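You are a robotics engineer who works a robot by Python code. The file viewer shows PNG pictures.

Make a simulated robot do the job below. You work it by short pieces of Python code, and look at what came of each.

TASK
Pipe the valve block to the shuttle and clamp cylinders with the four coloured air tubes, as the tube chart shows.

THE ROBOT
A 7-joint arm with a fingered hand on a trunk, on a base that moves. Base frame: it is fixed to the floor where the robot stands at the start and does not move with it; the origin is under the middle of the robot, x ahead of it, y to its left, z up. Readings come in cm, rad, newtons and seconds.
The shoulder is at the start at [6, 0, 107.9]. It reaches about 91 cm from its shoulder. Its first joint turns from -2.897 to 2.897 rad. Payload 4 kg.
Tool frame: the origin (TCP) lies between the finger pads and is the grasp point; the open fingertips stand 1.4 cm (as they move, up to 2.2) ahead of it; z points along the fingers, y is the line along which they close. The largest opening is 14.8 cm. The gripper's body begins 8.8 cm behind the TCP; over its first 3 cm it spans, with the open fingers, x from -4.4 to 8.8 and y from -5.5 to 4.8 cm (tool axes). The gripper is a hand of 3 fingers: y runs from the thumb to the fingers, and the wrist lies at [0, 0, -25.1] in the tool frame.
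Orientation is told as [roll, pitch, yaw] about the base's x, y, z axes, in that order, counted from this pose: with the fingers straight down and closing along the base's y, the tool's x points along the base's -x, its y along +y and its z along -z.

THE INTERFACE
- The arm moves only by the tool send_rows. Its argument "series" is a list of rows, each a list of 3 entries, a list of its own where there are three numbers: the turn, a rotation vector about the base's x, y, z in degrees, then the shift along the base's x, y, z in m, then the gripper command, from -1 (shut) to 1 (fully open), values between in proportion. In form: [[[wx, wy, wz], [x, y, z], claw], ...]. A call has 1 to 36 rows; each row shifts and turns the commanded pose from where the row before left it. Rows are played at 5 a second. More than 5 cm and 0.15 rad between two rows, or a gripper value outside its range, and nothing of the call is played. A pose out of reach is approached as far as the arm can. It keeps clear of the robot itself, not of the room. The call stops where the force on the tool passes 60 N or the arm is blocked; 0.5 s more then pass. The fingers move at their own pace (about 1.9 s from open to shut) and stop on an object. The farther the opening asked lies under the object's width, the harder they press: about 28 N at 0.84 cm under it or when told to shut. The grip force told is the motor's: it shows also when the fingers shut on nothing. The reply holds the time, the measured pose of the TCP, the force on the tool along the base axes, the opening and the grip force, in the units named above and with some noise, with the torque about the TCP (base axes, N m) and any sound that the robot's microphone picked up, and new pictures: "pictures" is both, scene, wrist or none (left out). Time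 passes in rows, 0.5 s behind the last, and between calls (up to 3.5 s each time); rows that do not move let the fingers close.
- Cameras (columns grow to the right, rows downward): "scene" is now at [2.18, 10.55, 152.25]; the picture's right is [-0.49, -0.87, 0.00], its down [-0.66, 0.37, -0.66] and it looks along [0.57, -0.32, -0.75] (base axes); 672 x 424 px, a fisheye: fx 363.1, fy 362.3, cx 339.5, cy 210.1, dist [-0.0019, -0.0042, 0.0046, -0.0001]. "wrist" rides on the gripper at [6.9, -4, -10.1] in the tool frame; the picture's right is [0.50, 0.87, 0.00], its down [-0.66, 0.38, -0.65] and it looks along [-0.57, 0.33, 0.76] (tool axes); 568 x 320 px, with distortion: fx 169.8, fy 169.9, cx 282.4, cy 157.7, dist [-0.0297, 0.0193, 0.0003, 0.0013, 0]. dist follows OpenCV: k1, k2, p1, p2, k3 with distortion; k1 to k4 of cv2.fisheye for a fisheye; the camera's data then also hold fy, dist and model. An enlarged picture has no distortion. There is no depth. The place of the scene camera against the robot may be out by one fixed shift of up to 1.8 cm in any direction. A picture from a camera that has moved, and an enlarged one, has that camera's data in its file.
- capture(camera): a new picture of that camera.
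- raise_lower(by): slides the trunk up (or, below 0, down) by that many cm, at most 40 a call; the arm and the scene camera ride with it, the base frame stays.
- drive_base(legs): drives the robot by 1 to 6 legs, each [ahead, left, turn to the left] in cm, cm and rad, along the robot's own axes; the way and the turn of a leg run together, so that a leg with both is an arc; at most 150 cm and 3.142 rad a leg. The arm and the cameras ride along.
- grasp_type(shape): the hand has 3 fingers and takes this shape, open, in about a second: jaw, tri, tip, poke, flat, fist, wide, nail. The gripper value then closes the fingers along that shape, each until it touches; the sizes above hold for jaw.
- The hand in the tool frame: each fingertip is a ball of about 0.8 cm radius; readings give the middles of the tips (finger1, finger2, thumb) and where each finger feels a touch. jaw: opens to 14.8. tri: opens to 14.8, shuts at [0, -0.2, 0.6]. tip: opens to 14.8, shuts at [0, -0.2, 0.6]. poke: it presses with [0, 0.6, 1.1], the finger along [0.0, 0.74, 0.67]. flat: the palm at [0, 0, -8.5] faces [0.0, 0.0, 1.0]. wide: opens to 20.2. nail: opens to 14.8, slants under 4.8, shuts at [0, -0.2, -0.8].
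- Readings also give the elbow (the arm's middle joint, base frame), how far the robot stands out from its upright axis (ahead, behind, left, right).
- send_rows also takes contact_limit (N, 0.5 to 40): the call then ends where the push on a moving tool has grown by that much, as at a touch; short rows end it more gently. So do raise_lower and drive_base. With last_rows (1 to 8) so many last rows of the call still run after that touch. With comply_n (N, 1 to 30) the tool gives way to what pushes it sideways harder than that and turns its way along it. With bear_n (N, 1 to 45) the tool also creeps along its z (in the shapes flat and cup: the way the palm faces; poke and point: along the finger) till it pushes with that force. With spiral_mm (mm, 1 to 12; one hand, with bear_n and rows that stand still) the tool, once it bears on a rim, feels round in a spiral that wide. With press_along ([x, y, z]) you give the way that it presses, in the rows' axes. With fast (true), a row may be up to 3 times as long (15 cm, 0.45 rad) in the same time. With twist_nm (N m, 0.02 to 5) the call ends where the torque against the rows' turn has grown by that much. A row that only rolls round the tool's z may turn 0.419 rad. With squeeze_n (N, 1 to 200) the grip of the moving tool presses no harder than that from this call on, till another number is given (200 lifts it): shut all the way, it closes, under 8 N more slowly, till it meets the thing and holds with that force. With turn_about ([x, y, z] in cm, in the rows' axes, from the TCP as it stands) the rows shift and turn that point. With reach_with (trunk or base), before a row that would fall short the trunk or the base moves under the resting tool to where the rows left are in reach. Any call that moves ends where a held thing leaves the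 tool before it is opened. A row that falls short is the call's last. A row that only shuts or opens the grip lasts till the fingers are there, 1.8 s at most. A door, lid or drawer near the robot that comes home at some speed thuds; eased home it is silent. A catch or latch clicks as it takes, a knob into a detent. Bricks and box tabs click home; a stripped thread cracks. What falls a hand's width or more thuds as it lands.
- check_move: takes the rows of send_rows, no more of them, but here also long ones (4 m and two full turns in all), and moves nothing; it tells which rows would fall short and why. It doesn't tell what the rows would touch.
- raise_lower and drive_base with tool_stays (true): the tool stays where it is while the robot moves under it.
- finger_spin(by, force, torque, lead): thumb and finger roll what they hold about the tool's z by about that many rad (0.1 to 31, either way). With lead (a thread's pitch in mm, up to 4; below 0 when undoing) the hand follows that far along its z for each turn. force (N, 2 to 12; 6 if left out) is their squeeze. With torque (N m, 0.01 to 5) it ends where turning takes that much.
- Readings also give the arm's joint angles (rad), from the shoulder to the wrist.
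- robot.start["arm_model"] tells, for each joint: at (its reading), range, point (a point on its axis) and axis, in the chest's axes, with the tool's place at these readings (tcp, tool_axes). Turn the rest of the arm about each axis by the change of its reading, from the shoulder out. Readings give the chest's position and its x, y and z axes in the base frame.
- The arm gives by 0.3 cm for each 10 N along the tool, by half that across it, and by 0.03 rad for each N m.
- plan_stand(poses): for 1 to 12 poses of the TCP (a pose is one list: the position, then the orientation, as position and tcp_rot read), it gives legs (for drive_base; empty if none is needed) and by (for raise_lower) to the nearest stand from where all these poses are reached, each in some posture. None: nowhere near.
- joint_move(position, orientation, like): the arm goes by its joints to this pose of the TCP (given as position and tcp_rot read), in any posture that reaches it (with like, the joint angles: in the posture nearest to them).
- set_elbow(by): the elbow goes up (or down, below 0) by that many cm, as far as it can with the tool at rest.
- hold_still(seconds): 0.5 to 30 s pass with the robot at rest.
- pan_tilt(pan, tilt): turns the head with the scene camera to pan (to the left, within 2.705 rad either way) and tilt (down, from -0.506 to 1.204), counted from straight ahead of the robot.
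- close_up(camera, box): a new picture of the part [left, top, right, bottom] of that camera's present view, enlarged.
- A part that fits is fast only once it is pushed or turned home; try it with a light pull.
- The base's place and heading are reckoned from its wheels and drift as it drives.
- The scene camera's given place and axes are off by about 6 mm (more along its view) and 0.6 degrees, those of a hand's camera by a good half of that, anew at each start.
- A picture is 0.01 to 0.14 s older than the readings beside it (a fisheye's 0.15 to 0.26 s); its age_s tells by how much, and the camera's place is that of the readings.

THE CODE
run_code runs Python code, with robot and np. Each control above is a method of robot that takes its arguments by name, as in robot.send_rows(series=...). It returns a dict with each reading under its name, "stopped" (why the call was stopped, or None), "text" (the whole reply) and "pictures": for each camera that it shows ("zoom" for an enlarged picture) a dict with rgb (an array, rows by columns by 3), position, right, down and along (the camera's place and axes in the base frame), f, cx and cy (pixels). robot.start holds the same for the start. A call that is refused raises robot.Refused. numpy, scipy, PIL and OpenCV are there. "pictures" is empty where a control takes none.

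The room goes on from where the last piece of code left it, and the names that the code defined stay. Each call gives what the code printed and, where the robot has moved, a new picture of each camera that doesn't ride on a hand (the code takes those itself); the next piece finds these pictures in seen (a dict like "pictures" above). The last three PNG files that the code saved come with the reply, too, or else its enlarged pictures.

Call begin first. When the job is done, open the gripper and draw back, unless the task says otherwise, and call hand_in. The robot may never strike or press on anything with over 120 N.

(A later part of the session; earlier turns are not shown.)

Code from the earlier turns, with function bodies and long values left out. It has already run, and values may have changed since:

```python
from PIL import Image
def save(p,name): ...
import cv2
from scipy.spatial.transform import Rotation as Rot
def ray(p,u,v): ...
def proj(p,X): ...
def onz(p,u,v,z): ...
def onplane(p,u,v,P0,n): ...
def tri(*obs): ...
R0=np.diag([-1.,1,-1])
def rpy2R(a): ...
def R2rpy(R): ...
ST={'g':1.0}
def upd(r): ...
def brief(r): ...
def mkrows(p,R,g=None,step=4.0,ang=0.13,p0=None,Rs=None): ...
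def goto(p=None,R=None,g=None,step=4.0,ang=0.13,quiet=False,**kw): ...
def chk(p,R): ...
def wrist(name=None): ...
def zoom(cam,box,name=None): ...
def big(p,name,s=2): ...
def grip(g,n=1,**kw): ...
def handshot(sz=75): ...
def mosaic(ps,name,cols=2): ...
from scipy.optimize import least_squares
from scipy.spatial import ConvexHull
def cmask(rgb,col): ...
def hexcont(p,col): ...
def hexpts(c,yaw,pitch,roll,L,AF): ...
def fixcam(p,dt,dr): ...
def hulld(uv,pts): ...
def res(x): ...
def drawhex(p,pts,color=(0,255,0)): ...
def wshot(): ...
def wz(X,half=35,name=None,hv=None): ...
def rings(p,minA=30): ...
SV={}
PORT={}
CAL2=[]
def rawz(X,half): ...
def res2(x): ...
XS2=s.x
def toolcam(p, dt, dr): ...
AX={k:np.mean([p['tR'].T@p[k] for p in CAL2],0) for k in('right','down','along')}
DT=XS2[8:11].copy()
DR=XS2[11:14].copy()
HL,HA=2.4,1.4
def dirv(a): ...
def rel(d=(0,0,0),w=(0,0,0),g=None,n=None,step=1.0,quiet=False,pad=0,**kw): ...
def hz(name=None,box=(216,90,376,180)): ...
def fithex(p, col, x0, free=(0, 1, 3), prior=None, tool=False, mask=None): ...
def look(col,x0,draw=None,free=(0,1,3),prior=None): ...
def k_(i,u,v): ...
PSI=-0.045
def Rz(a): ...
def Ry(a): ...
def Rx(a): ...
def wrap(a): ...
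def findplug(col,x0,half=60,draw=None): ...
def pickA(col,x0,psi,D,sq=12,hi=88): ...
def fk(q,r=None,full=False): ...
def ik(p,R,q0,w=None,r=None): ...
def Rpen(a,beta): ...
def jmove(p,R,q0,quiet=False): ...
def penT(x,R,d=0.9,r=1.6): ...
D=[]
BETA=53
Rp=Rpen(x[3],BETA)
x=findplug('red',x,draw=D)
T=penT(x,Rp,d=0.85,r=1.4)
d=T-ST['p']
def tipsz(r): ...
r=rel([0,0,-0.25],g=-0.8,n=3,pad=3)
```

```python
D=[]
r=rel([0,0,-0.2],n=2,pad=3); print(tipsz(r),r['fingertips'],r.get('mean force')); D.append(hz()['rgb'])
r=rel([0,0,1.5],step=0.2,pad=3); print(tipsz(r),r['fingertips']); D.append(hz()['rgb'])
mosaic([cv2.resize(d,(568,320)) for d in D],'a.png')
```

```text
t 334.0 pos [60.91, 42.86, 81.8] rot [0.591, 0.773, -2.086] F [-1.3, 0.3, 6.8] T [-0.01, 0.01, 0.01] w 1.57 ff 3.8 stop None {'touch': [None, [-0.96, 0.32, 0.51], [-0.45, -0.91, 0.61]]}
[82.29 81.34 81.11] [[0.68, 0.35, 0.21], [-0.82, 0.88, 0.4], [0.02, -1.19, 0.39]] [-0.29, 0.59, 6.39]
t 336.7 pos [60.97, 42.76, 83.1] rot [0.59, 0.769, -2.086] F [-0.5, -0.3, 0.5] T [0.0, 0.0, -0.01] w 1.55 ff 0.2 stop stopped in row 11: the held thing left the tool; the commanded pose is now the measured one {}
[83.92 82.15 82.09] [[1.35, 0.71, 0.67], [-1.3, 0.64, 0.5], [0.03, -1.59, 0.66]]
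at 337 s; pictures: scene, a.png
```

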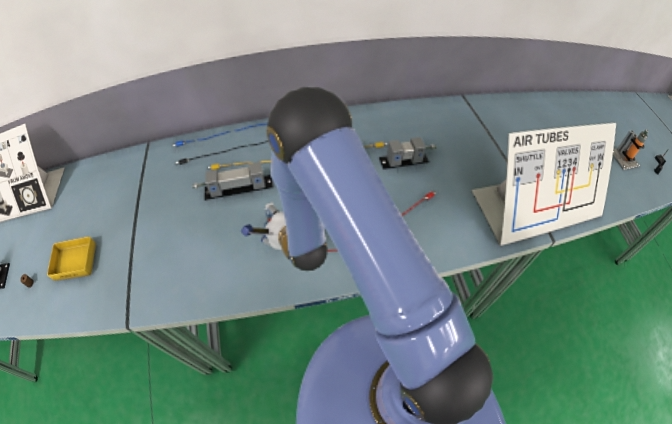

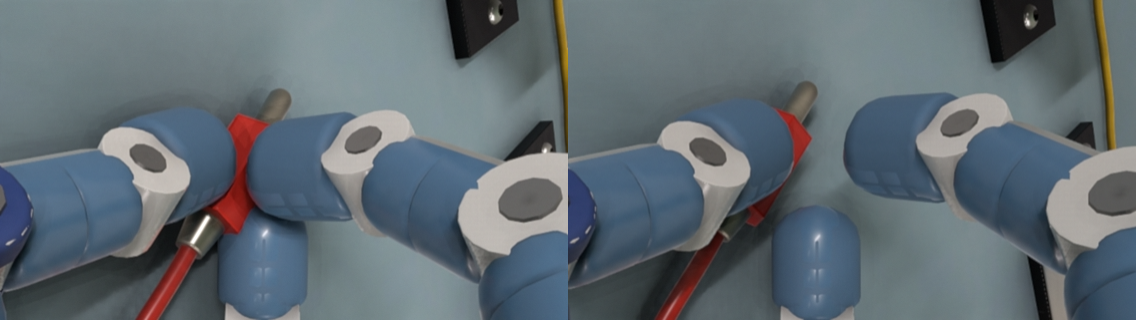

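```python
grip(-0.4,2); rel([-2,0,12],step=3,quiet=True)
jmove([60,42,97],rpy2R([0,0,0.25]),[0,0.6,0,1.6,0,1.0,-1.5])
def pickA(col,x0,mode,D,sq=8,hi=87,fwd=1.0,beta=0,yawb=0.0):
    # mode 0: forward = tool -x (thumb at the side); mode 1: mirror, finger1 at the side
    x=np.array(x0,float)
    def RT(x):
        R=RA(x[3]+yawb,mode,beta); side=R@(np.array([0,-1.,0]) if mode==0 else np.array([.866,.5,0]))
        T=x[:3]-dirv(x[3])*fwd-side*0.4-R[:,2]*0.6; return R,T
    R,T=RT(x); goto([x[0],x[1],hi],R,g=-0.45,quiet=True); rel(pad=1,quiet=True)
    x=findplug(col,x,draw=D)
    R,T=RT(x); T[2]=83.3
    goto(T,R,quiet=True); rel(pad=1,quiet=True)
    x=findplug(col,x,draw=D)
    R,T=RT(x); d=T-ST['p']; d[2]=-0.9; rel(d,quiet=True)
    r=rel([0,0,-1.6],step=0.15,contact_limit=2.0,quiet=True)
    r=grip(-1,5,squeeze_n=sq); brief(r); print(r['fingertips'],tipsz(r))
    D.append(hz()['rgb'])
    return x
def RA(a,mode,beta=0,roll=0):
    return Rz(a)@Rx(np.radians(roll))@Ry(-np.radians(beta))@Rz(0 if mode==0 else -np.pi/3)@R0
D=[]
x=pickA('red',x,0,D)
r=rel([0,0,2.5],step=0.4,pad=3); print(r['fingertips']); IH=hz(); D.append(IH['rgb'])
mosaic([cv2.resize(d,(568,320)) for d in D],'a.png')
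```

```text
t 341.9 pos [60.0, 41.84, 97.09] rot [-0.003, 0.002, 0.246] F [0.2, -0.3, 1.0] T [0.01, 0.03, 0.01] w 4.67 ff 0.1 stop None {}
[-0.32   0.667  0.008  1.549 -0.007  0.926 -1.503] [-0.302, 0.674, 0.035, 1.541, -0.03, 0.929, -1.485]
plug [61.727 43.157 80.75   0.391] err 0.71 in tool [-0.191  0.013  6.14 ]
plug [61.846 43.232 80.75   0.387] err 0.89 in tool [-1.168 -0.317  2.563]
t 347.5 pos [60.6, 43.19, 81.56] rot [0.002, -0.002, 0.393] F [0.1, 0.2, 1.6] T [0.02, -0.03, 0.03] w 4.07 ff 0.0 stop stopped in row 8: the force on the tool changed by as much as was asked; the commanded pose now lies on the row's line, as far along as the tool got {'touch': [None, [-2.42, 1.26, 1.4], None]}
t 349.2 pos [60.57, 43.18, 81.59] rot [0.002, 0.0, 0.393] F [0.3, 0.0, 1.3] T [-0.01, -0.03, -0.02] w 1.84 ff 8.0 stop None {'touch': [[0.75, -0.13, 0.63], [-1.49, 0.15, 0.85], [-0.09, -1.24, 0.81]]}
[[1.02, 0.62, 0.61], [-1.42, 0.86, 0.55], [0.03, -1.89, 0.58]] [80.98 81.04 81.01]
t 351.4 pos [60.64, 43.26, 84.0] rot [0.002, -0.002, 0.393] F [-0.9, -1.1, 0.9] T [0.05, 0.01, 0.0] w 1.45 ff 8.4 stop None {'touch': [[0.34, 0.12, 0.78], [-0.66, 0.32, 0.89], [-0.04, -1.03, 0.76]]}
[[0.49, 0.45, 0.36], [-0.95, 0.72, 0.23], [0.0, -1.49, 0.53]]
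at 351 s; pictures: scene, a.png
```

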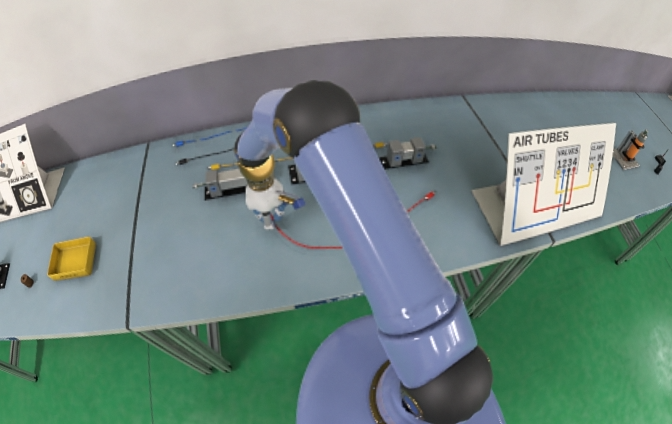

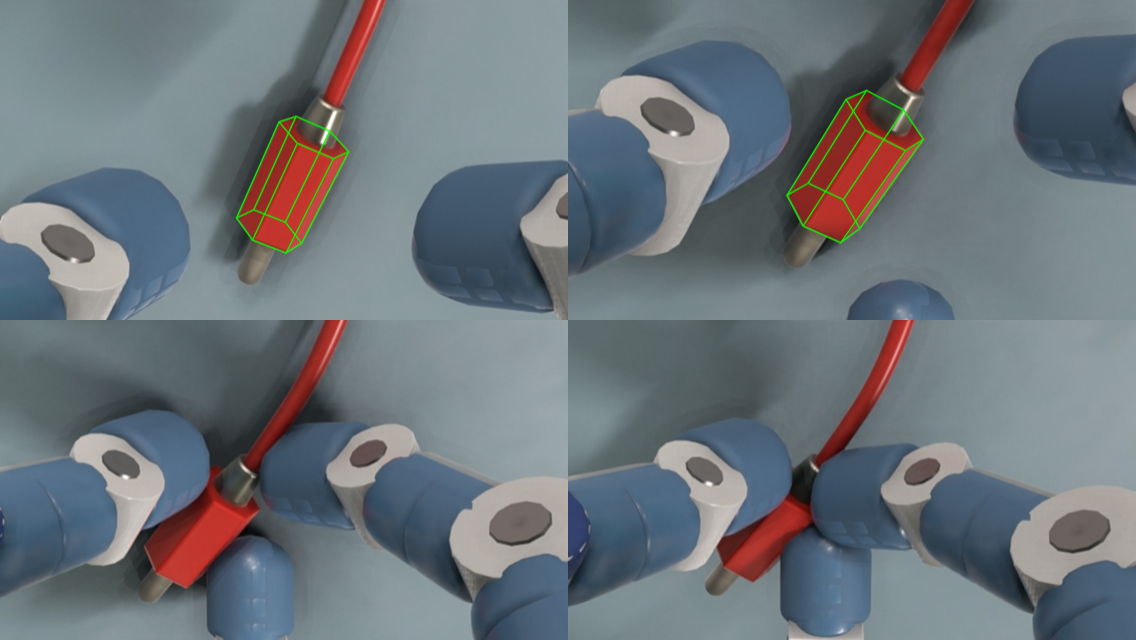

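```python
r=upd(robot.hold_still(seconds=2)); brief(r); print(r['fingertips'])
IH=hz('a.png',(232,115,328,180))
def sz(X,half=20,name=None):
    s=robot.capture(camera='scene')['pictures']['scene']; uv=proj(s,X)[0]
    return zoom('scene',[uv[0]-half,uv[1]-half,uv[0]+half,uv[1]+half],name)
SZ=sz(ST['p']+[1,0,0],28,'b.png')
print(IH['rgb'].shape,IH['f'])
```

```text
t 353.4 pos [60.64, 43.26, 83.99] rot [0.002, -0.002, 0.393] F [-0.6, 0.0, -0.3] T [0.01, 0.0, -0.04] w 1.45 ff 8.4 stop None {'touch': [[0.33, 0.11, 0.78], [-0.7, 0.26, 0.74], [0.02, -1.12, 0.84]]}
[[0.49, 0.45, 0.36], [-0.95, 0.72, 0.23], [0.0, -1.49, 0.53]]
(319, 568, 3) 830.3
at 353 s; pictures: scene, a.png, b.png
```

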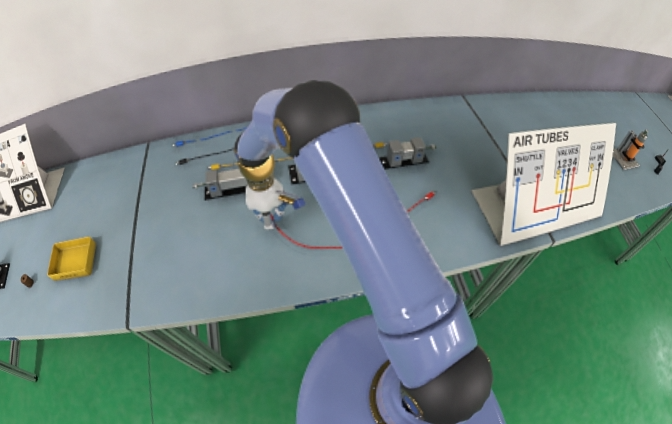

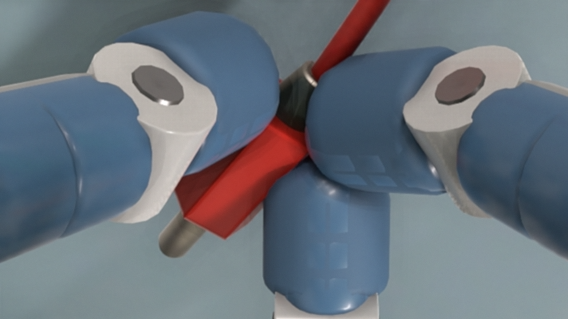

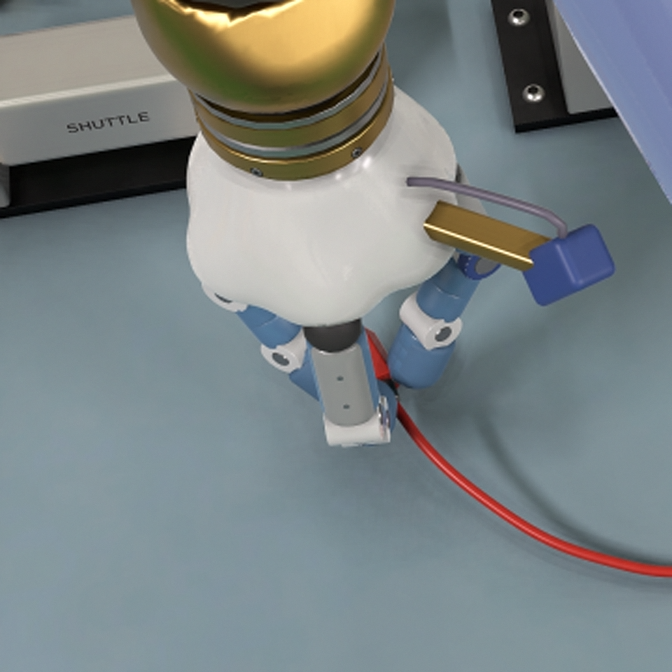

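```python
def plugR(x): return Rot.from_euler('xyz',[x[5],x[4],x[3]]).as_matrix()
def ringp(xa,r,n=24):
    t=np.arange(n)*2*np.pi/n; return np.stack([np.full(n,xa),r*np.cos(t),r*np.sin(t)],1)
STEM=np.vstack([ringp(1.2,.3),ringp(2.4,.3),ringp(2.55,.22),ringp(2.6,.13)])
CONE=np.vstack([ringp(-1.2,.43),ringp(-1.95,.32)])
def parts(x):
    R=plugR(x); return hexpts(x[:3],x[3],x[4],x[5],HL,HA),STEM@R.T+x[:3],CONE@R.T+x[:3]
def drawplug(p,x,s=2):
    q=dict(p); q['rgb']=cv2.resize(p['rgb'],None,fx=s,fy=s,interpolation=cv2.INTER_CUBIC); q['f']=p['f']*s; q['cx']=(p['cx']+.5)*s-.5; q['cy']=(p['cy']+.5)*s-.5
    h,st,co=parts(x); im=drawhex(q,h)
    for P_ in (st,co):
        uv=proj(q,P_); hl=uv[ConvexHull(uv).vertices]; cv2.polylines(im,[np.round(hl*8).astype(np.int32)],True,(0,255,255),1,cv2.LINE_AA,3)
    return im
# check the stem model on a calibrated view
q=fixcam(CAL2[2],DT,DR); q['position']=q['position']+XS2[20:23]
Image.fromarray(drawplug(q,XS2[:6])).save('b.png')
def fitin(p,x0,corners=(),hexsil=(),stemsil=(),conesil=(),prior=(.5,.5,.25,.5,.3,.4)):
    x0=np.array(x0,float)
    def r_(x):
        h,st,co=[proj(p,P_) for P_ in parts(x)]; out=[]
        for c in corners:
            j=np.argmin(np.linalg.norm(h-c,axis=1)); out+=list(h[j]-c)
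        for S,P_ in((hexsil,h),(stemsil,st),(conesil,co)):
            if len(S): out+=list(hulld(P_,np.array(S,float)))
        return np.r_[np.array(out)/1.2,(x-x0)/np.array(prior)]
    best=None
    for dr in(-.3,0,.3):
        for dp in(-.2,.2):
            s=least_squares(r_,x0+[0,0,0,0,dp,dr],x_scale=[1,1,1,.3,.3,.3])
            if best is None or s.cost<best.cost: best=s
    sd=np.sqrt(np.diag(np.linalg.inv(best.jac.T@best.jac)))
    return best.x,best.cost,sd
x0=np.r_[IH['tp']+IH['tR']@[-1.2,-0.6,0.9],0.393-0.25,0,0]
xi,cst,sd=fitin(IH,x0,corners=[(175,191),(184,217),(224,239)],hexsil=[(245,222),(262,204)],stemsil=[(160,240),(170,224),(176,257),(190,246),(162,252),(204,231)],conesil=[(306,62),(290,75),(316,82)])
print(xi,cst,sd); R_=IH['tR']; print('centre',R_.T@(xi[:3]-IH['tp']),'axis',R_.T@plugR(xi)[:,0],'tip',R_.T@(xi[:3]+plugR(xi)[:,0]*2.6-IH['tp']))
Image.fromarray(drawplug(IH,xi)).save('a.png')
```

```text
[62.592 43.484 82.452  0.283 -0.053 -0.004] 60.56943540957933 [0.047 0.05  0.088 0.009 0.019 0.019]
centre [-1.886 -0.544  1.541] axis [-0.993 -0.11  -0.052] tip [-4.467 -0.83   1.407]
at 353 s; pictures: b.png, a.png
```

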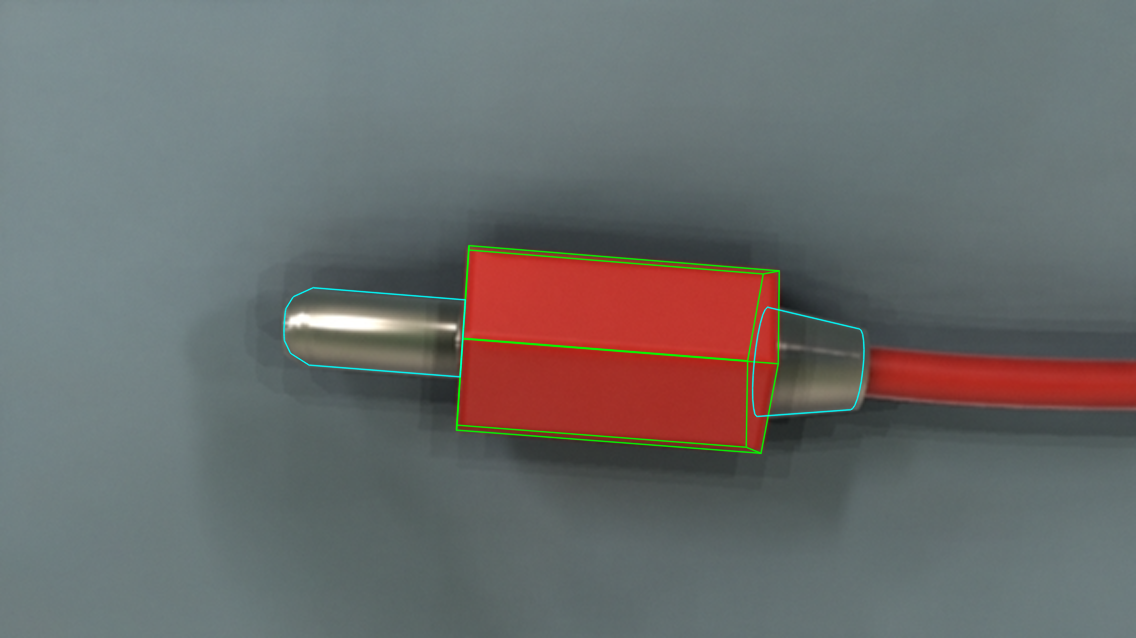

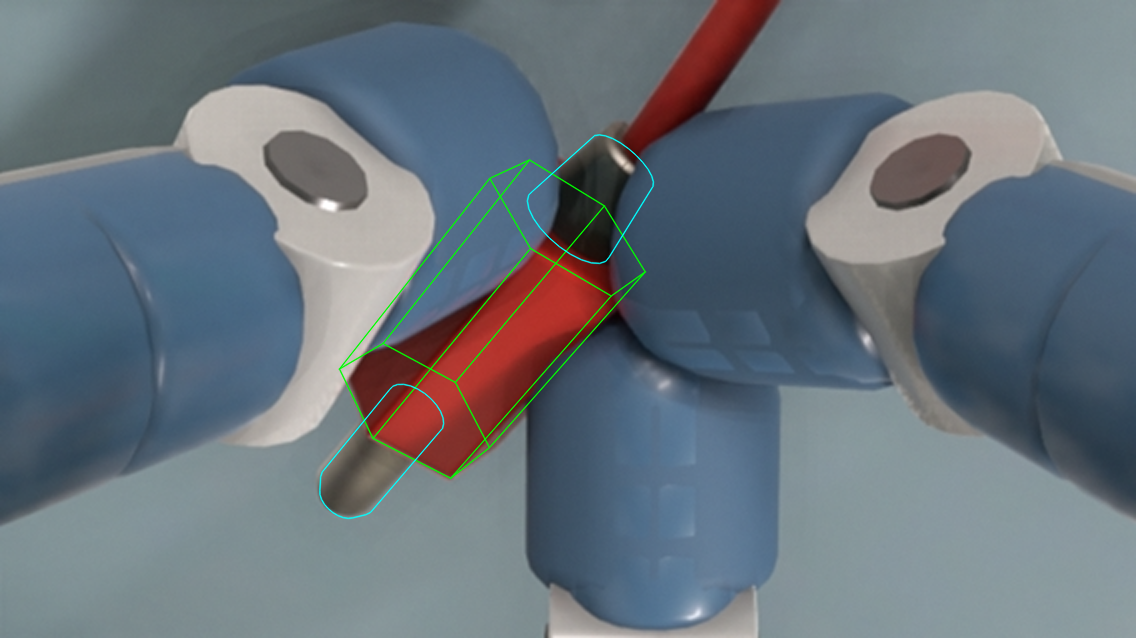

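```python
TC=toolcam(IH,DT,DR)
print('thumb k2',onplane(TC,158,85,[0.85,0,0],[1,0,0]))
W_=toolcam(wshot(),DT,DR); big(wshot(),'a.png')
PORT.update(V4=np.array([73.04,19.71,84.08]),V3=np.array([73.2,23.55,84.08]),V2=np.array([73.38,27.4,84.08]),V1=np.array([73.55,31.25,84.08]))
BOX=[(0,6,17.25,33.7,-4,2.9),(.45,5,20.3,22.75,0,5.35),(.45,5,28.05,30.5,0,5.35),(0,4.5,43.15,46.3,-4,2.9),(0,4.5,55.6,58.8,-4,2.9),(.5,4,46,56,-3,2.4),(0,4.5,-3.1,.25,-4,2.9),(0,4.5,3.8,7.1,-4,2.9),(.5,4,0,4,-3,2.4)]
def fingerpts(tips):
    P_=[];Rr=[]
    for t in tips:
        t=np.array(t); r=np.hypot(*t[:2]); u=np.r_[t[:2]/r,0]
        k2=u*(1.75+0.66*r)+[0,0,t[2]-1.95]; k1=u*(4.5+0.2*r)+[0,0,-4.2]; b=u*4+[0,0,-9]
        for A,B,ra,rb in((t,k2,.88,.92),(k2,k1,.95,1.1),(k1,b,1.15,1.0)):
            for s in np.linspace(0,1,9): P_.append(A+(B-A)*s); Rr.append(ra+(rb-ra)*s)
    return np.array(P_),np.array(Rr)
def maxdepth(Rh,tip,tips,py):
    P_,Rr=fingerpts(tips); Q=(P_-tip)@Rh.T+[0,py,0]; best=9
    for x0,x1,y0,y1,z0,z1 in BOX:
        dy=np.maximum(0,np.maximum(y0-Q[:,1],Q[:,1]-y1)); dz=np.maximum(0,np.maximum(z0-Q[:,2],Q[:,2]-z1)); q=Rr**2-dy**2-dz**2; ok=q>0
        if ok.any(): best=min(best,(x0-Q[ok,0]-np.sqrt(q[ok])).min())
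    return best
def Rins(axis,roll,psi=0.0,R_pick=R0):
    # hand orientation that puts the plug's axis (tool frame) along the port, then rolls about it
    a=R_pick@axis; yaw=np.arctan2(a[1],a[0]); pit=-np.arcsin(a[2])
    return Rz(psi)@Rx(np.radians(roll))@Ry(-pit)@Rz(-yaw)@R_pick
tipT=np.array([-3.97,-0.98,0.88]); axT=np.array([-0.993,-0.11,-0.03]); axT/=np.linalg.norm(axT)
for k in PORT:
    print(k,[round(maxdepth(Rins(axT,ro),tipT,ST['r']['fingertips'],PORT[k][1]),2) for ro in(-30,-15,0,15,30,45,60)])
```

```text
thumb k2 [ 0.85  -2.796 -1.493]
CIN [np.float64(-0.69), np.float64(0.02), np.float64(1.42), np.float64(1.17), np.float64(1.36), np.float64(1.4), np.float64(1.28)]
COUT [np.float64(2.1), np.float64(1.96), np.float64(1.45), np.float64(1.17), np.float64(1.36), np.float64(1.4), np.float64(1.28)]
SOUT [np.float64(-0.18), np.float64(0.93), np.float64(1.48), np.float64(1.17), np.float64(1.36), np.float64(1.4), np.float64(1.28)]
SIN [np.float64(2.1), np.float64(1.96), np.float64(1.45), np.float64(1.17), np.float64(1.36), np.float64(1.4), np.float64(1.28)]
V4 [np.float64(-0.69), np.float64(-0.06), np.float64(0.05), np.float64(-0.09), np.float64(0.23), np.float64(1.4), np.float64(1.28)]
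V3 [np.float64(-0.69), np.float64(-0.24), np.float64(0.0), np.float64(1.17), np.float64(1.36), np.float64(0.22), np.float64(-0.13)]
V2 [np.float64(-0.69), np.float64(-0.06), np.float64(-0.0), np.float64(-0.09), np.float64(0.23), np.float64(1.4), np.float64(1.28)]
V1 [np.float64(1.58), np.float64(1.26), np.float64(0.83), np.float64(1.17), np.float64(1.36), np.float64(0.22), np.float64(-0.13)]
at 353 s; pictures: a.png
```

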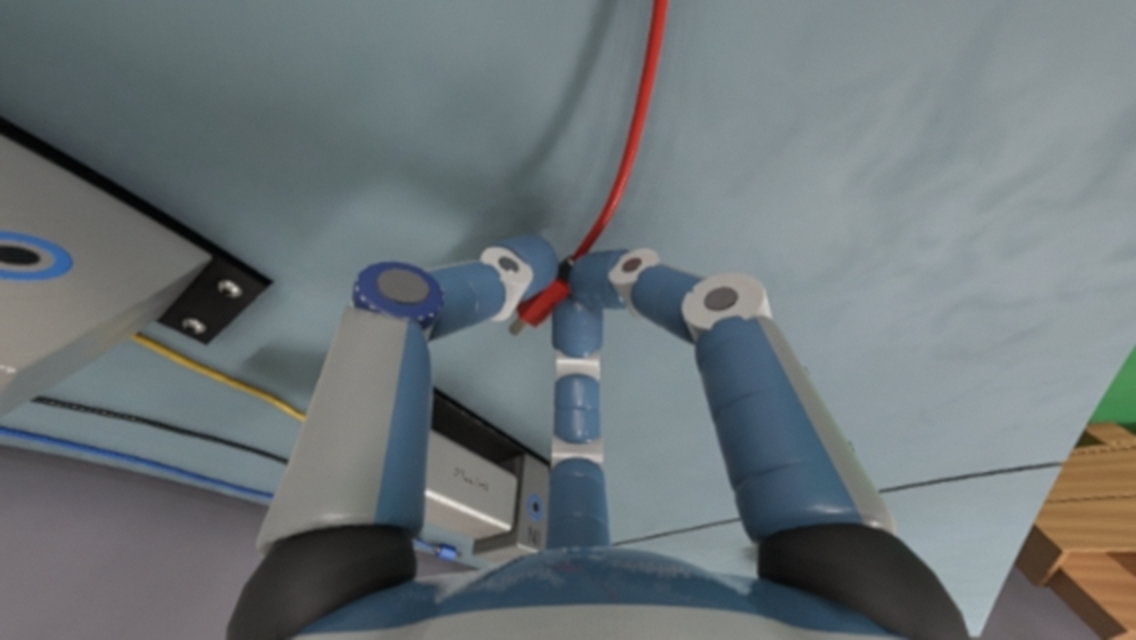

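```python
ZP=84.06
NRM=dirv(PSI-0.008); LAT=dirv(PSI-0.008+np.pi/2); UP=np.array([0,0,1.])
OFF=np.array([0,-1.3,0])
def tipW(): return ST['p']+ST['R']@tipT
Ri=Rins(axT,28,PSI-0.008)
goto(PORT['SOUT']+OFF-NRM*3.5-Ri@tipT,Ri,step=1.0,ang=0.08); rel(pad=2,quiet=True); print(ST['r']['joint angles'])
w=wshot(); big(w,'a.png')
z=wz(PORT['SOUT']+OFF-NRM*1.5,50,'b.png'); print(rings(z))
```

```text
t 355.5 pos [66.7, 43.75, 85.52] rot [0.489, -0.024, 0.056] F [0.4, 0.1, -0.1] T [-0.01, 0.03, 0.01] w 1.44 ff 7.7 stop None {'touch': [[0.23, 0.1, 0.78], [-0.77, 0.27, 0.79], [0.05, -0.98, 0.83]]}
[0.11, 1.093, 0.384, 1.306, 0.218, 0.763, -1.735]
[[315.276 208.042  90.557  65.951]]
at 356 s; pictures: scene, a.png, b.png
```

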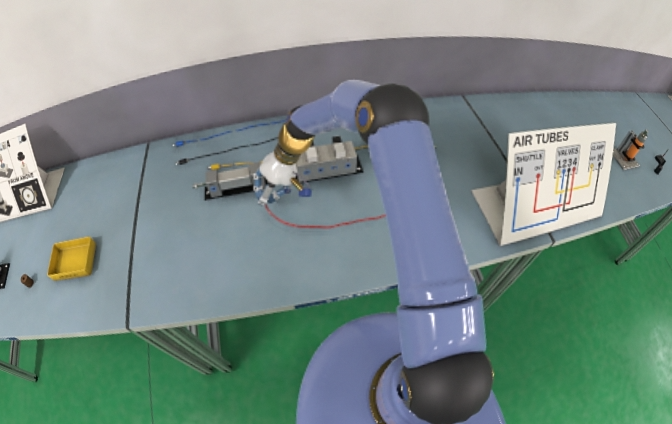

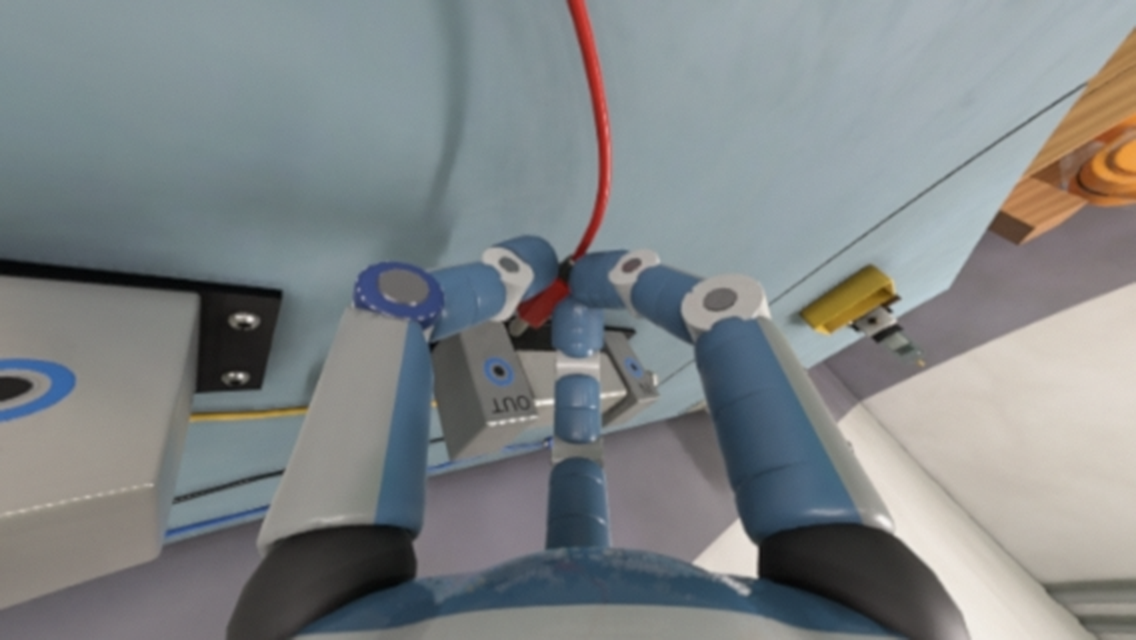

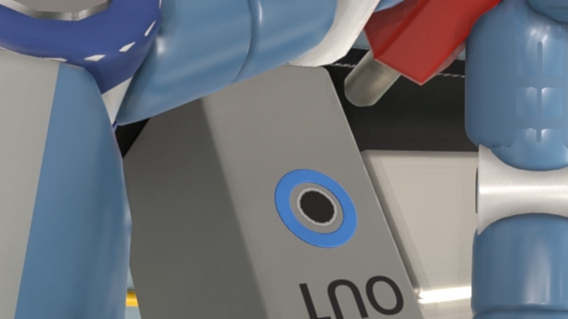

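```python
def portfix(z,P0):
    rg=rings(z); uv=proj(z,P0)[0]; g=rg[np.argmin(np.linalg.norm(rg[:,:2]-uv,axis=1))]
    P=onz(z,g[0],g[1],ZP); dist=(P-z['position'])@z['along']
    return P,g,g[2]*dist/z['f']
P,g,dia=portfix(z,PORT['SOUT']+OFF); print(P,dia,'tip now',tipW())
print([portfix(SV[k],PORT[n])[2] for k,n in((7,'COUT'),(-3,'CIN'),(49,'SOUT'),(60,'SIN'))])
r=rel(P-NRM*0.9-tipW(),step=0.5,pad=2,contact_limit=3)
z=wz(P-NRM*1.0,36); P2,g,dia=portfix(z,P); print(P2,dia,'tip now',tipW())
def mark(z,pts,s=2,cols=[(0,255,0),(255,0,255),(255,255,0),(0,255,255)]):
    im=cv2.resize(z['rgb'],None,fx=s,fy=s,interpolation=cv2.INTER_CUBIC)
    for i,q in enumerate(proj(z,pts)):
        c=tuple(int(round((v+.5)*s-.5)) for v in q); cv2.drawMarker(im,c,cols[i%len(cols)],cv2.MARKER_CROSS,12,1)
    return im
def curx():
    a=ST['R']@axT; return np.r_[tipW()-a*2.6,np.arctan2(a[1],a[0]),-np.arcsin(a[2]),0.49]
im=drawplug(z,curx()); Image.fromarray(im).save('a.png')
```

```text
[74.633 45.054 84.06 ] 1.7442944934300189 tip now [70.71  43.53  84.397]
[np.float64(1.703751050332899), np.float64(1.7078204005375828), np.float64(1.742374769516815), np.float64(1.7133207792013885)]
t 358.2 pos [69.61, 45.1, 85.04] rot [0.488, -0.026, 0.058] F [0.2, 0.4, -0.5] T [0.0, -0.03, -0.02] w 1.41 ff 8.5 stop None {'touch': [[0.18, 0.2, 0.9], [-0.71, 0.32, 0.93], [-0.11, -0.99, 0.8]]}
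[74.541 45.057 84.06 ] 1.7490625384946927 tip now [73.63  44.88  83.907]
at 358 s; pictures: scene, a.png
```

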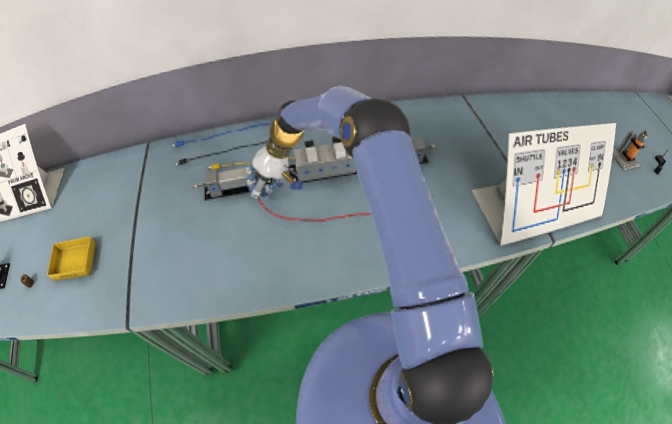

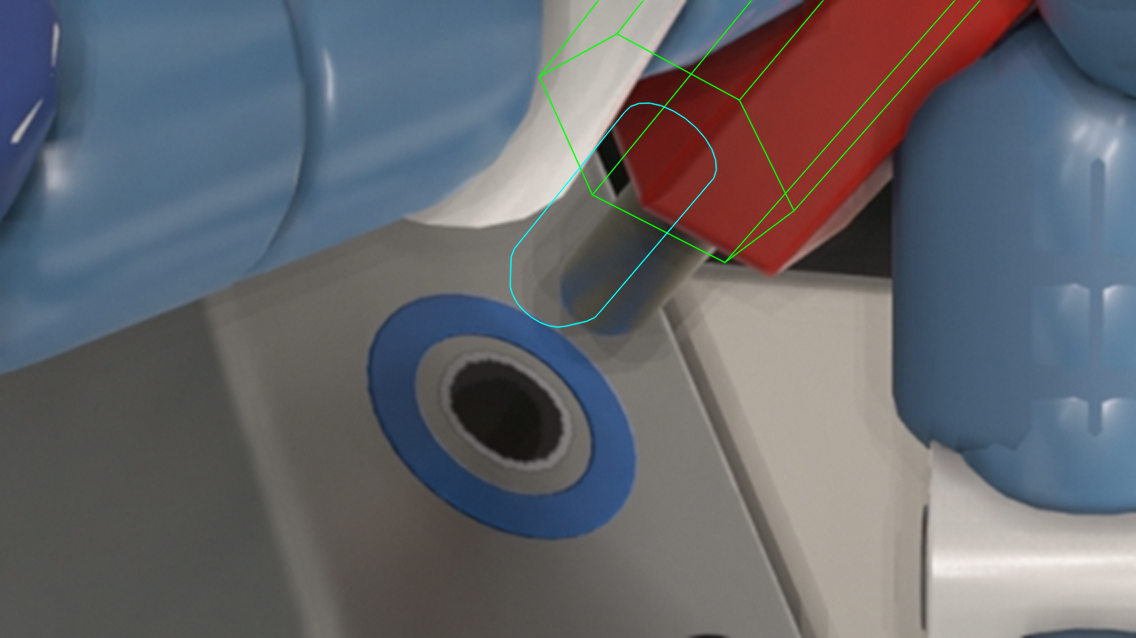

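```python
def selfcam(z):
    # world camera consistent with the TCP reading (so hand-fixed things project exactly)
    q=toolcam(z,DT,DR); R=z['tR']; q['position']=z['tp']+R@q['position']
    for k in AX: q[k]=R@q[k]
    return q
zs=selfcam(z); print(zs['position']-z['position'])
IHs=selfcam(IH)
x0=np.r_[IH['tp']+IH['tR']@[-1.4,-0.6,0.9],0.393-0.15,0,0]
def tooldesc(p,x):
    R_=p['tR']; a=plugR(x)[:,0]; c=R_.T@(x[:3]-p['tp']); ax=R_.T@a; print('centre',c,'axis',ax,'tip',c+2.6*ax); return c+2.6*ax,ax
for pz in (0.25,0.03):
    xi,cst,sd=fitin(IHs,x0,corners=[(184,217),(224,239)],hexsil=[(245,222),(262,204)],stemsil=[(160,240),(170,224),(176,257),(190,246),(162,252),(204,231)],conesil=[(306,62),(290,75),(316,82)],prior=(.5,.5,pz,.5,.3,.4))
    print(cst); t1,a1=tooldesc(IHs,xi)
tipT,axT=t1,a1
Image.fromarray(drawplug(zs,curx())).save('a.png'); Image.fromarray(drawplug(IHs,xi)).save('b.png')
```

```text
[-0.11  -0.185 -0.006]
25.802910706845832
centre [-1.675 -0.456  1.393] axis [-0.994 -0.104 -0.023] tip [-4.26  -0.727  1.332]
37.844397399987606
centre [-1.369 -0.603  0.943] axis [-0.996 -0.079  0.05 ] tip [-3.958 -0.809  1.074]
at 358 s; pictures: a.png, b.png
```

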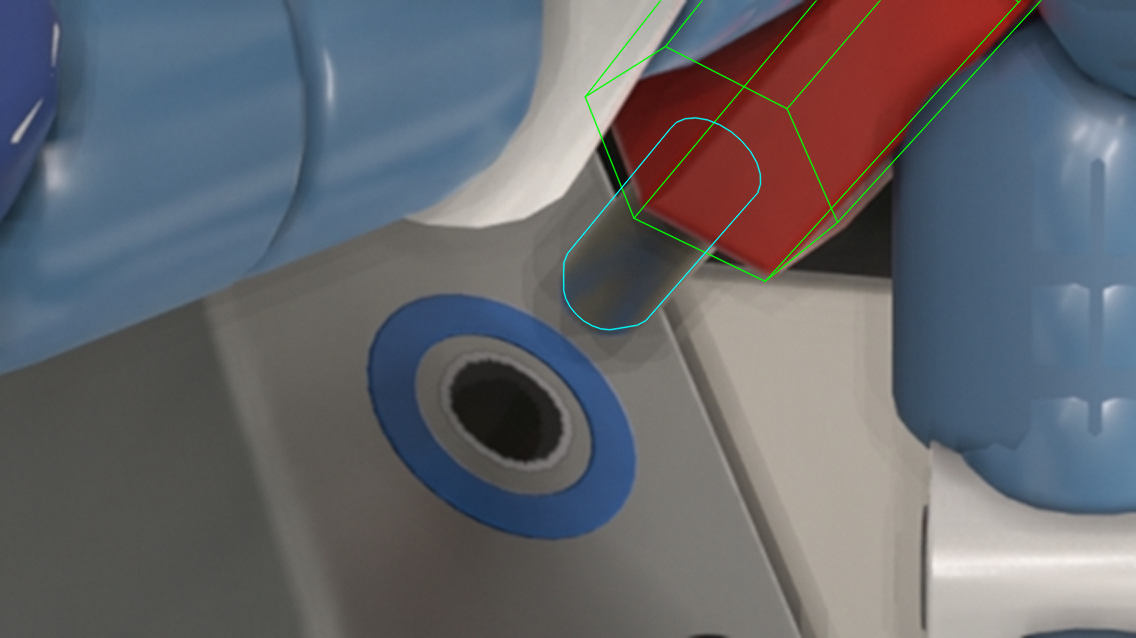

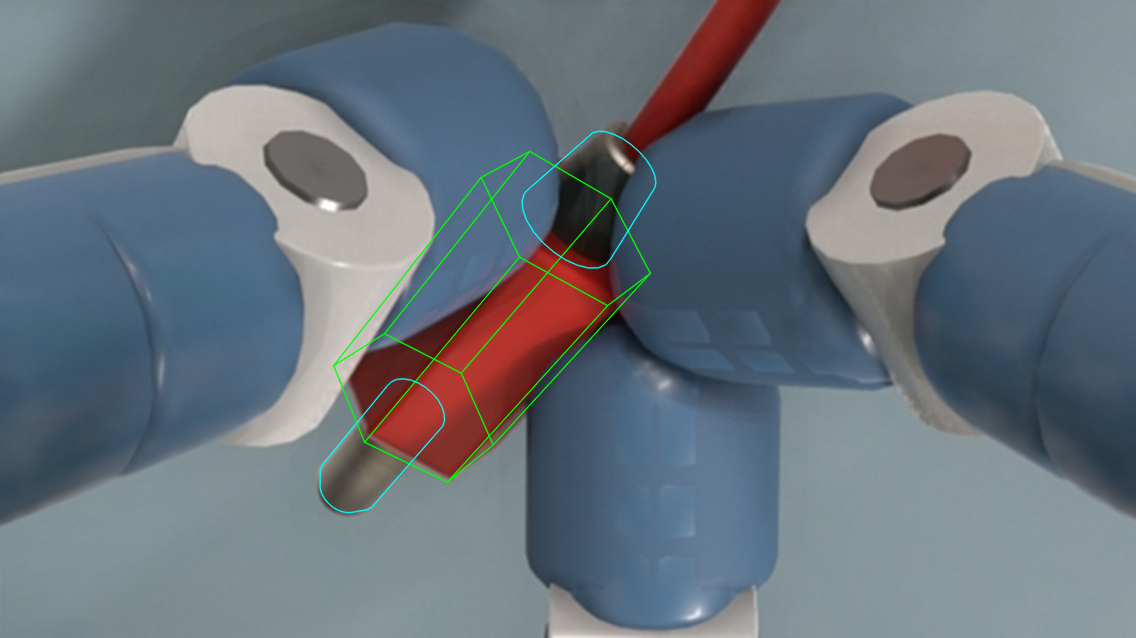

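```python
tipT=np.array([-4.15,-0.76,1.22]); axT=np.array([-0.995,-0.1,0.0]); axT/=np.linalg.norm(axT)
def relport(z,P0):
    P,g,dia=portfix(z,P0)           # depth from the camera's own pose
    dist=np.linalg.norm(P-z['position']); o,d=ray(selfcam(z),g[0],g[1]); Ps=o+d*dist
    v=Ps-(z['tp']+z['tR']@tipT); print('port',P,'dia %.2f'%dia,'to go (n,lat,up)',np.array([v@NRM,v@LAT,v[2]])); return P,v
P,v=relport(z,P2)
rel(v-NRM*0.4,step=0.3,pad=2,contact_limit=2)
z=wz(P-NRM*0.5,36); D=[drawplug(selfcam(z),curx(),1)]
r=rel(NRM*0.9,step=0.1,pad=2,contact_limit=2.5); print(r['text'])
z=wz(P-NRM*0.5,36); D.append(z['rgb']); mosaic(D,'a.png')
```

```text
port [74.541 45.057 84.06 ] dia 1.75 to go (n,lat,up) [ 0.655 -0.348  0.325]
t 359.2 pos [69.89, 44.89, 85.25] rot [0.488, -0.026, 0.058] F [0.2, 0.3, -0.8] T [0.01, -0.02, -0.01] w 1.41 ff 8.5 stop None {'touch': [[0.16, 0.26, 0.79], [-0.68, 0.28, 0.89], [-0.12, -1.0, 0.81]]}
t 361.6 pos [70.63, 44.84, 85.42] rot [0.488, -0.026, 0.056] F [-1.0, 0.8, 0.6] T [0.0, -0.02, -0.01] w 1.42 ff 7.9 stop stopped in row 9: the force on the tool changed by as much as was asked; the commanded pose now lies on the row's line, as far along as the tool got {'touch': [[0.23, 0.22, 0.79], [-0.61, 0.3, 0.84], [-0.09, -1.02, 0.8]]}
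clock: 361.6
position: [70.63, 44.84, 85.42]
tcp_rot: [0.488, -0.026, 0.056]
force: [-1.0, 0.8, 0.6]
wrist_torque: [0.0, -0.02, -0.01]
grip_width: 1.42
finger_force: 7.9
shape: jaw
fingertips: [[0.47, 0.51, 0.39], [-0.88, 0.75, 0.32], [0.0, -1.49, 0.53]]
touch: [[0.23, 0.22, 0.79], [-0.61, 0.3, 0.84], [-0.09, -1.02, 0.8]]
joint angles: [0.047, 1.204, 0.361, 1.044, 0.197, 0.894, -1.686]
elbow: [43.63, 25.54, 123.56]
joints allow a turn about the tool's z of: [5.061, -1.745]
trunk travel left (down, up): [-58.0, 1.0]
robot x, y, heading: [4.51, 26.07, -0.015]
stands out: [71.0, 35.0, 32.2, 30.0]
chest position: [4.69, 26.23, 114.57]
chest axes: [[0.9999, -0.0129, -0.0001], [0.0129, 0.9999, -0.0001], [0.0001, 0.0001, 1.0]]
head pan, tilt: [-0.25, 0.949]
stopped in row 9: the force on the tool changed by as much as was asked; the commanded pose now lies on the row's line, as far along as the tool got
at 362 s; pictures: scene, a.png
```

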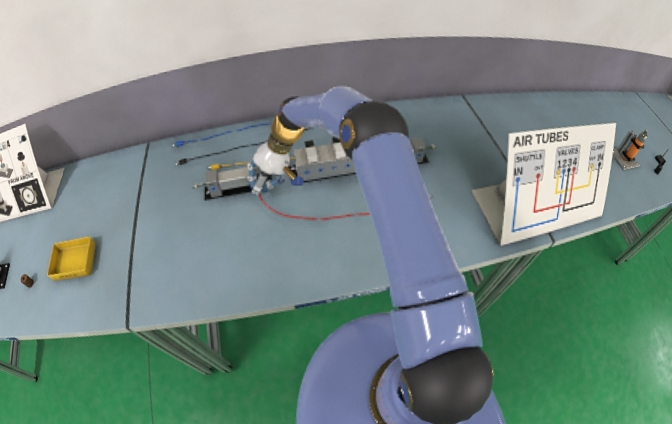

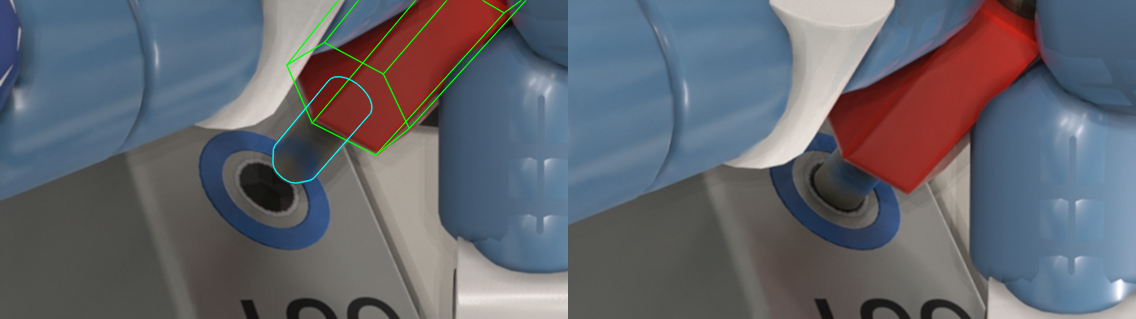

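```python
def snd(r):
    return [l for l in r['text'].split('\n') if any(w in l.lower() for w in('sound','click','heard','snap','thud'))]
D=[]
for i in range(4):
    r=rel(NRM*0.3,step=0.1,pad=3,quiet=True); print(r['position'],r.get('mean force'),r['wrist_torque'],r['fingertips'],snd(r))
    D.append(hz(None,(226,130,310,186))['rgb'])
    if np.linalg.norm(r['mean force'])>14: break
mosaic([cv2.resize(d,(568,320)) for d in D],'a.png')
```

```text
[70.72, 44.68, 85.4] [-3.9, -0.49, 0.46] [-0.03, 0.02, -0.03] [[0.47, 0.51, 0.39], [-0.76, 0.74, 0.39], [0.0, -1.49, 0.53]] []
[71.12, 44.77, 85.47] [-5.83, -0.78, 1.05] [0.06, 0.01, 0.0] [[0.47, 0.51, 0.39], [-0.72, 0.77, 0.25], [0.0, -1.49, 0.53]] []
[71.05, 44.67, 85.43] [-9.8, -0.01, 1.96] [-0.02, -0.12, 0.05] [[0.57, 0.49, 0.41], [-0.57, 0.77, 0.28], [-0.04, -1.39, 0.52]] []
[71.31, 44.81, 85.39] [-12.78, -0.95, 1.53] [0.03, -0.12, 0.07] [[0.68, 0.45, 0.52], [-0.47, 0.78, 0.3], [-0.05, -1.44, 0.38]] []
at 367 s; pictures: scene, a.png
```

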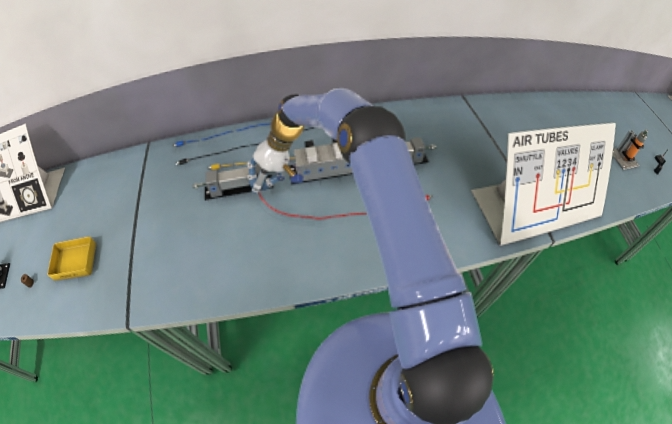

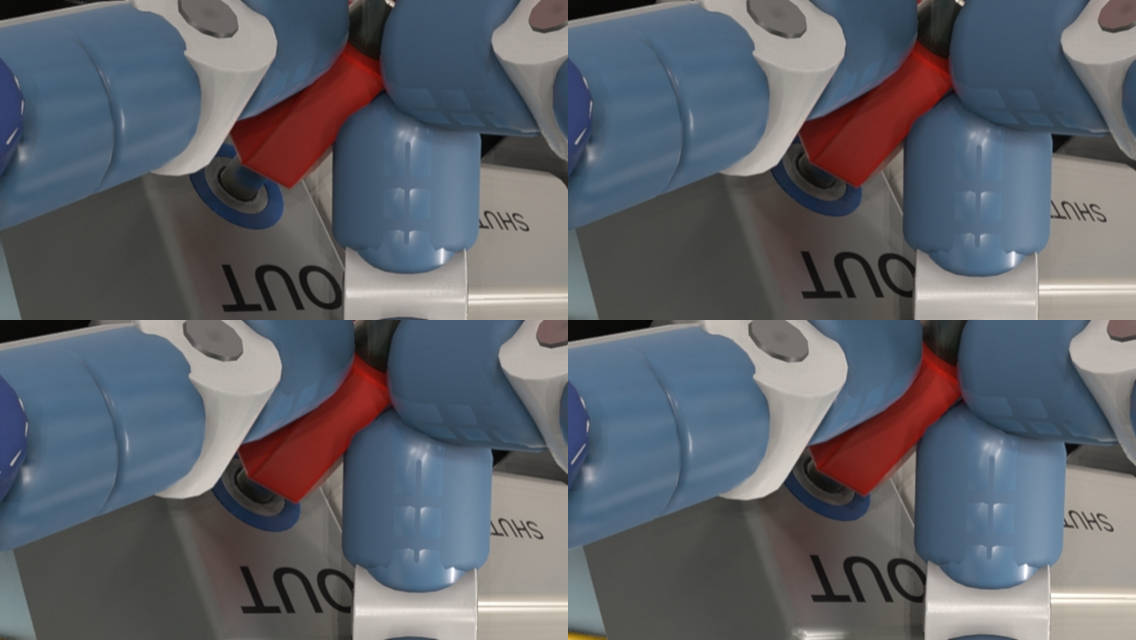

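```python
D=[]
for i in range(4):
    r=rel(NRM*0.25,step=0.1,pad=3,quiet=True); print(r['position'],r.get('mean force'),r['wrist_torque'],r['fingertips'],r.get('touch'),r['finger_force'],snd(r),r['stopped'])
    D.append(hz(None,(226,130,310,186))['rgb'])
    if np.linalg.norm(r['mean force'])>22 or snd(r): break
mosaic([cv2.resize(d,(568,320)) for d in D],'a.png')
```

```text
[71.58, 44.68, 85.68] [-15.86, -0.15, 2.25] [-0.02, -0.09, 0.04] [[0.86, 0.53, 0.67], [-0.17, 0.78, 0.16], [-0.03, -1.35, 0.42]] [None, [-2.68, 1.42, -0.74], [-0.13, -0.9, 0.82]] 8.3 [] None
[71.58, 44.76, 85.51] [-14.54, -0.42, 4.49] [-0.04, -0.15, 0.08] [[1.02, 0.5, 0.57], [-0.11, 0.88, 0.18], [0.04, -1.28, 0.44]] [[0.59, 0.23, 0.79], [-2.5, 1.37, -0.78], [-0.03, -0.93, 0.72]] 7.6 [] None
[71.74, 44.74, 85.47] [-17.85, -1.97, 4.55] [-0.03, -0.15, 0.07] [[1.01, 0.43, 0.69], [-0.05, 0.63, -0.07], [0.04, -1.28, 0.48]] [[0.7, 0.32, 0.92], [-2.38, 1.35, -0.82], [-0.13, -0.92, 0.77]] 7.5 [] None
[72.02, 44.8, 85.54] [-21.72, -2.55, 4.66] [-0.05, -0.11, 0.08] [[1.18, 0.57, 0.71], [0.18, 0.61, -0.17], [0.04, -1.28, 0.48]] [[0.8, 0.37, 0.9], [-2.32, 1.29, -0.9], [-0.11, -0.81, 0.82]] 7.9 [] None
at 373 s; pictures: scene, a.png
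```

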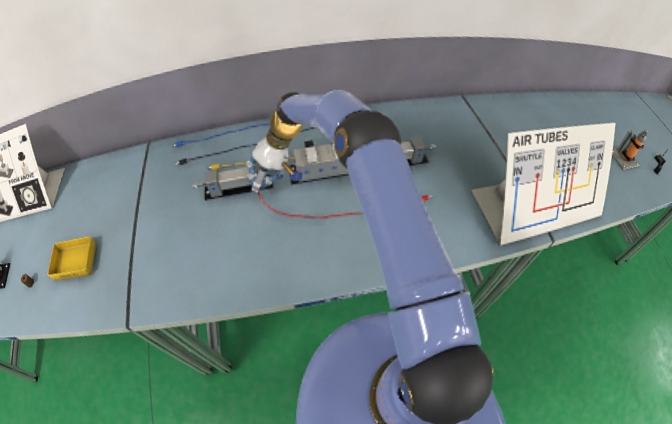

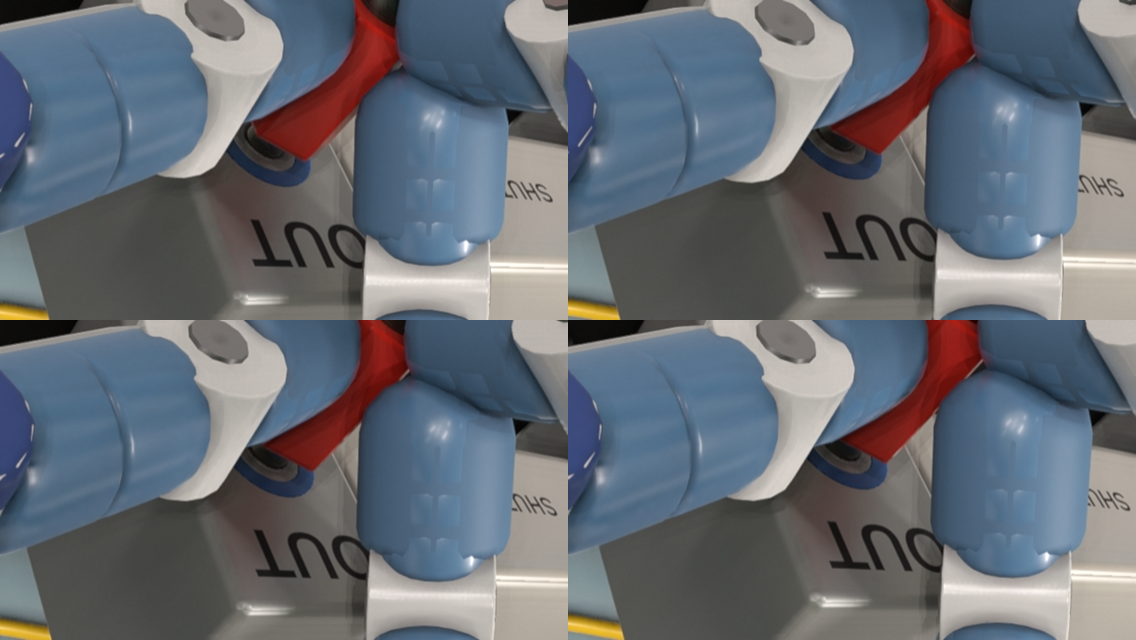

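```python
D=[]
r=rel(-NRM*1.2,step=0.2,pad=3); print(r.get('mean force'),r['fingertips']); D.append(hz(None,(226,130,310,186))['rgb'])
r=rel(-NRM*0.5,g=-0.68,n=4,pad=4); print(r.get('mean force'),r['fingertips']); D.append(hz(None,(226,130,310,186))['rgb'])
r=rel(-NRM*0.5,g=-0.6,n=3,pad=2)
r=rel(-ST['R'][:,2]*4,step=0.5,contact_limit=3)
r=rel(-NRM*2+[0,0,1],g=0,pad=3,quiet=True)
z=wz(P-NRM*1.5,50); D.append(z['rgb'])
mosaic([cv2.resize(d,(568,320)) for d in D],'a.png')
```

```text
t 374.5 pos [71.43, 44.68, 85.63] rot [0.488, -0.03, 0.059] F [-1.1, -1.2, 2.5] T [-0.02, -0.04, -0.01] w 1.04 ff 6.7 stop None {'touch': [None, [-2.86, 1.26, -0.93], [-0.1, -0.8, 0.88]]}
[-1.99, -0.83, 3.19] [[0.82, 0.57, 0.56], [-0.31, 0.73, 0.1], [0.04, -1.28, 0.48]]
t 376.6 pos [70.7, 44.82, 85.46] rot [0.49, -0.028, 0.064] F [-10.9, -1.7, 1.4] T [0.01, -0.23, 0.09] w 2.36 ff 0.0 stop None {'touch': [None, [-3.6, 1.62, -0.82], None]}
[-7.58, -1.09, 1.14] [[1.71, 0.95, 0.5], [-1.24, 1.0, 0.51], [-0.01, -1.9, 0.64]]
t 377.7 pos [70.01, 44.9, 85.51] rot [0.494, -0.031, 0.063] F [-13.2, -2.4, 3.8] T [0.03, -0.33, 0.08] w 3.13 ff 0.0 stop None {'touch': [None, [-4.25, 1.72, -0.57], None]}
t 378.6 pos [70.44, 45.16, 85.74] rot [0.493, -0.035, 0.064] F [-1.0, 3.9, 3.5] T [0.01, -0.12, 0.17] w 3.29 ff 0.0 stop stopped in row 2: the force on the tool changed by as much as was asked; the commanded pose now lies on the row's line, as far along as the tool got {'touch': [None, [-4.2, 1.71, -0.02], None]}
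at 380 s; pictures: scene, a.png
```

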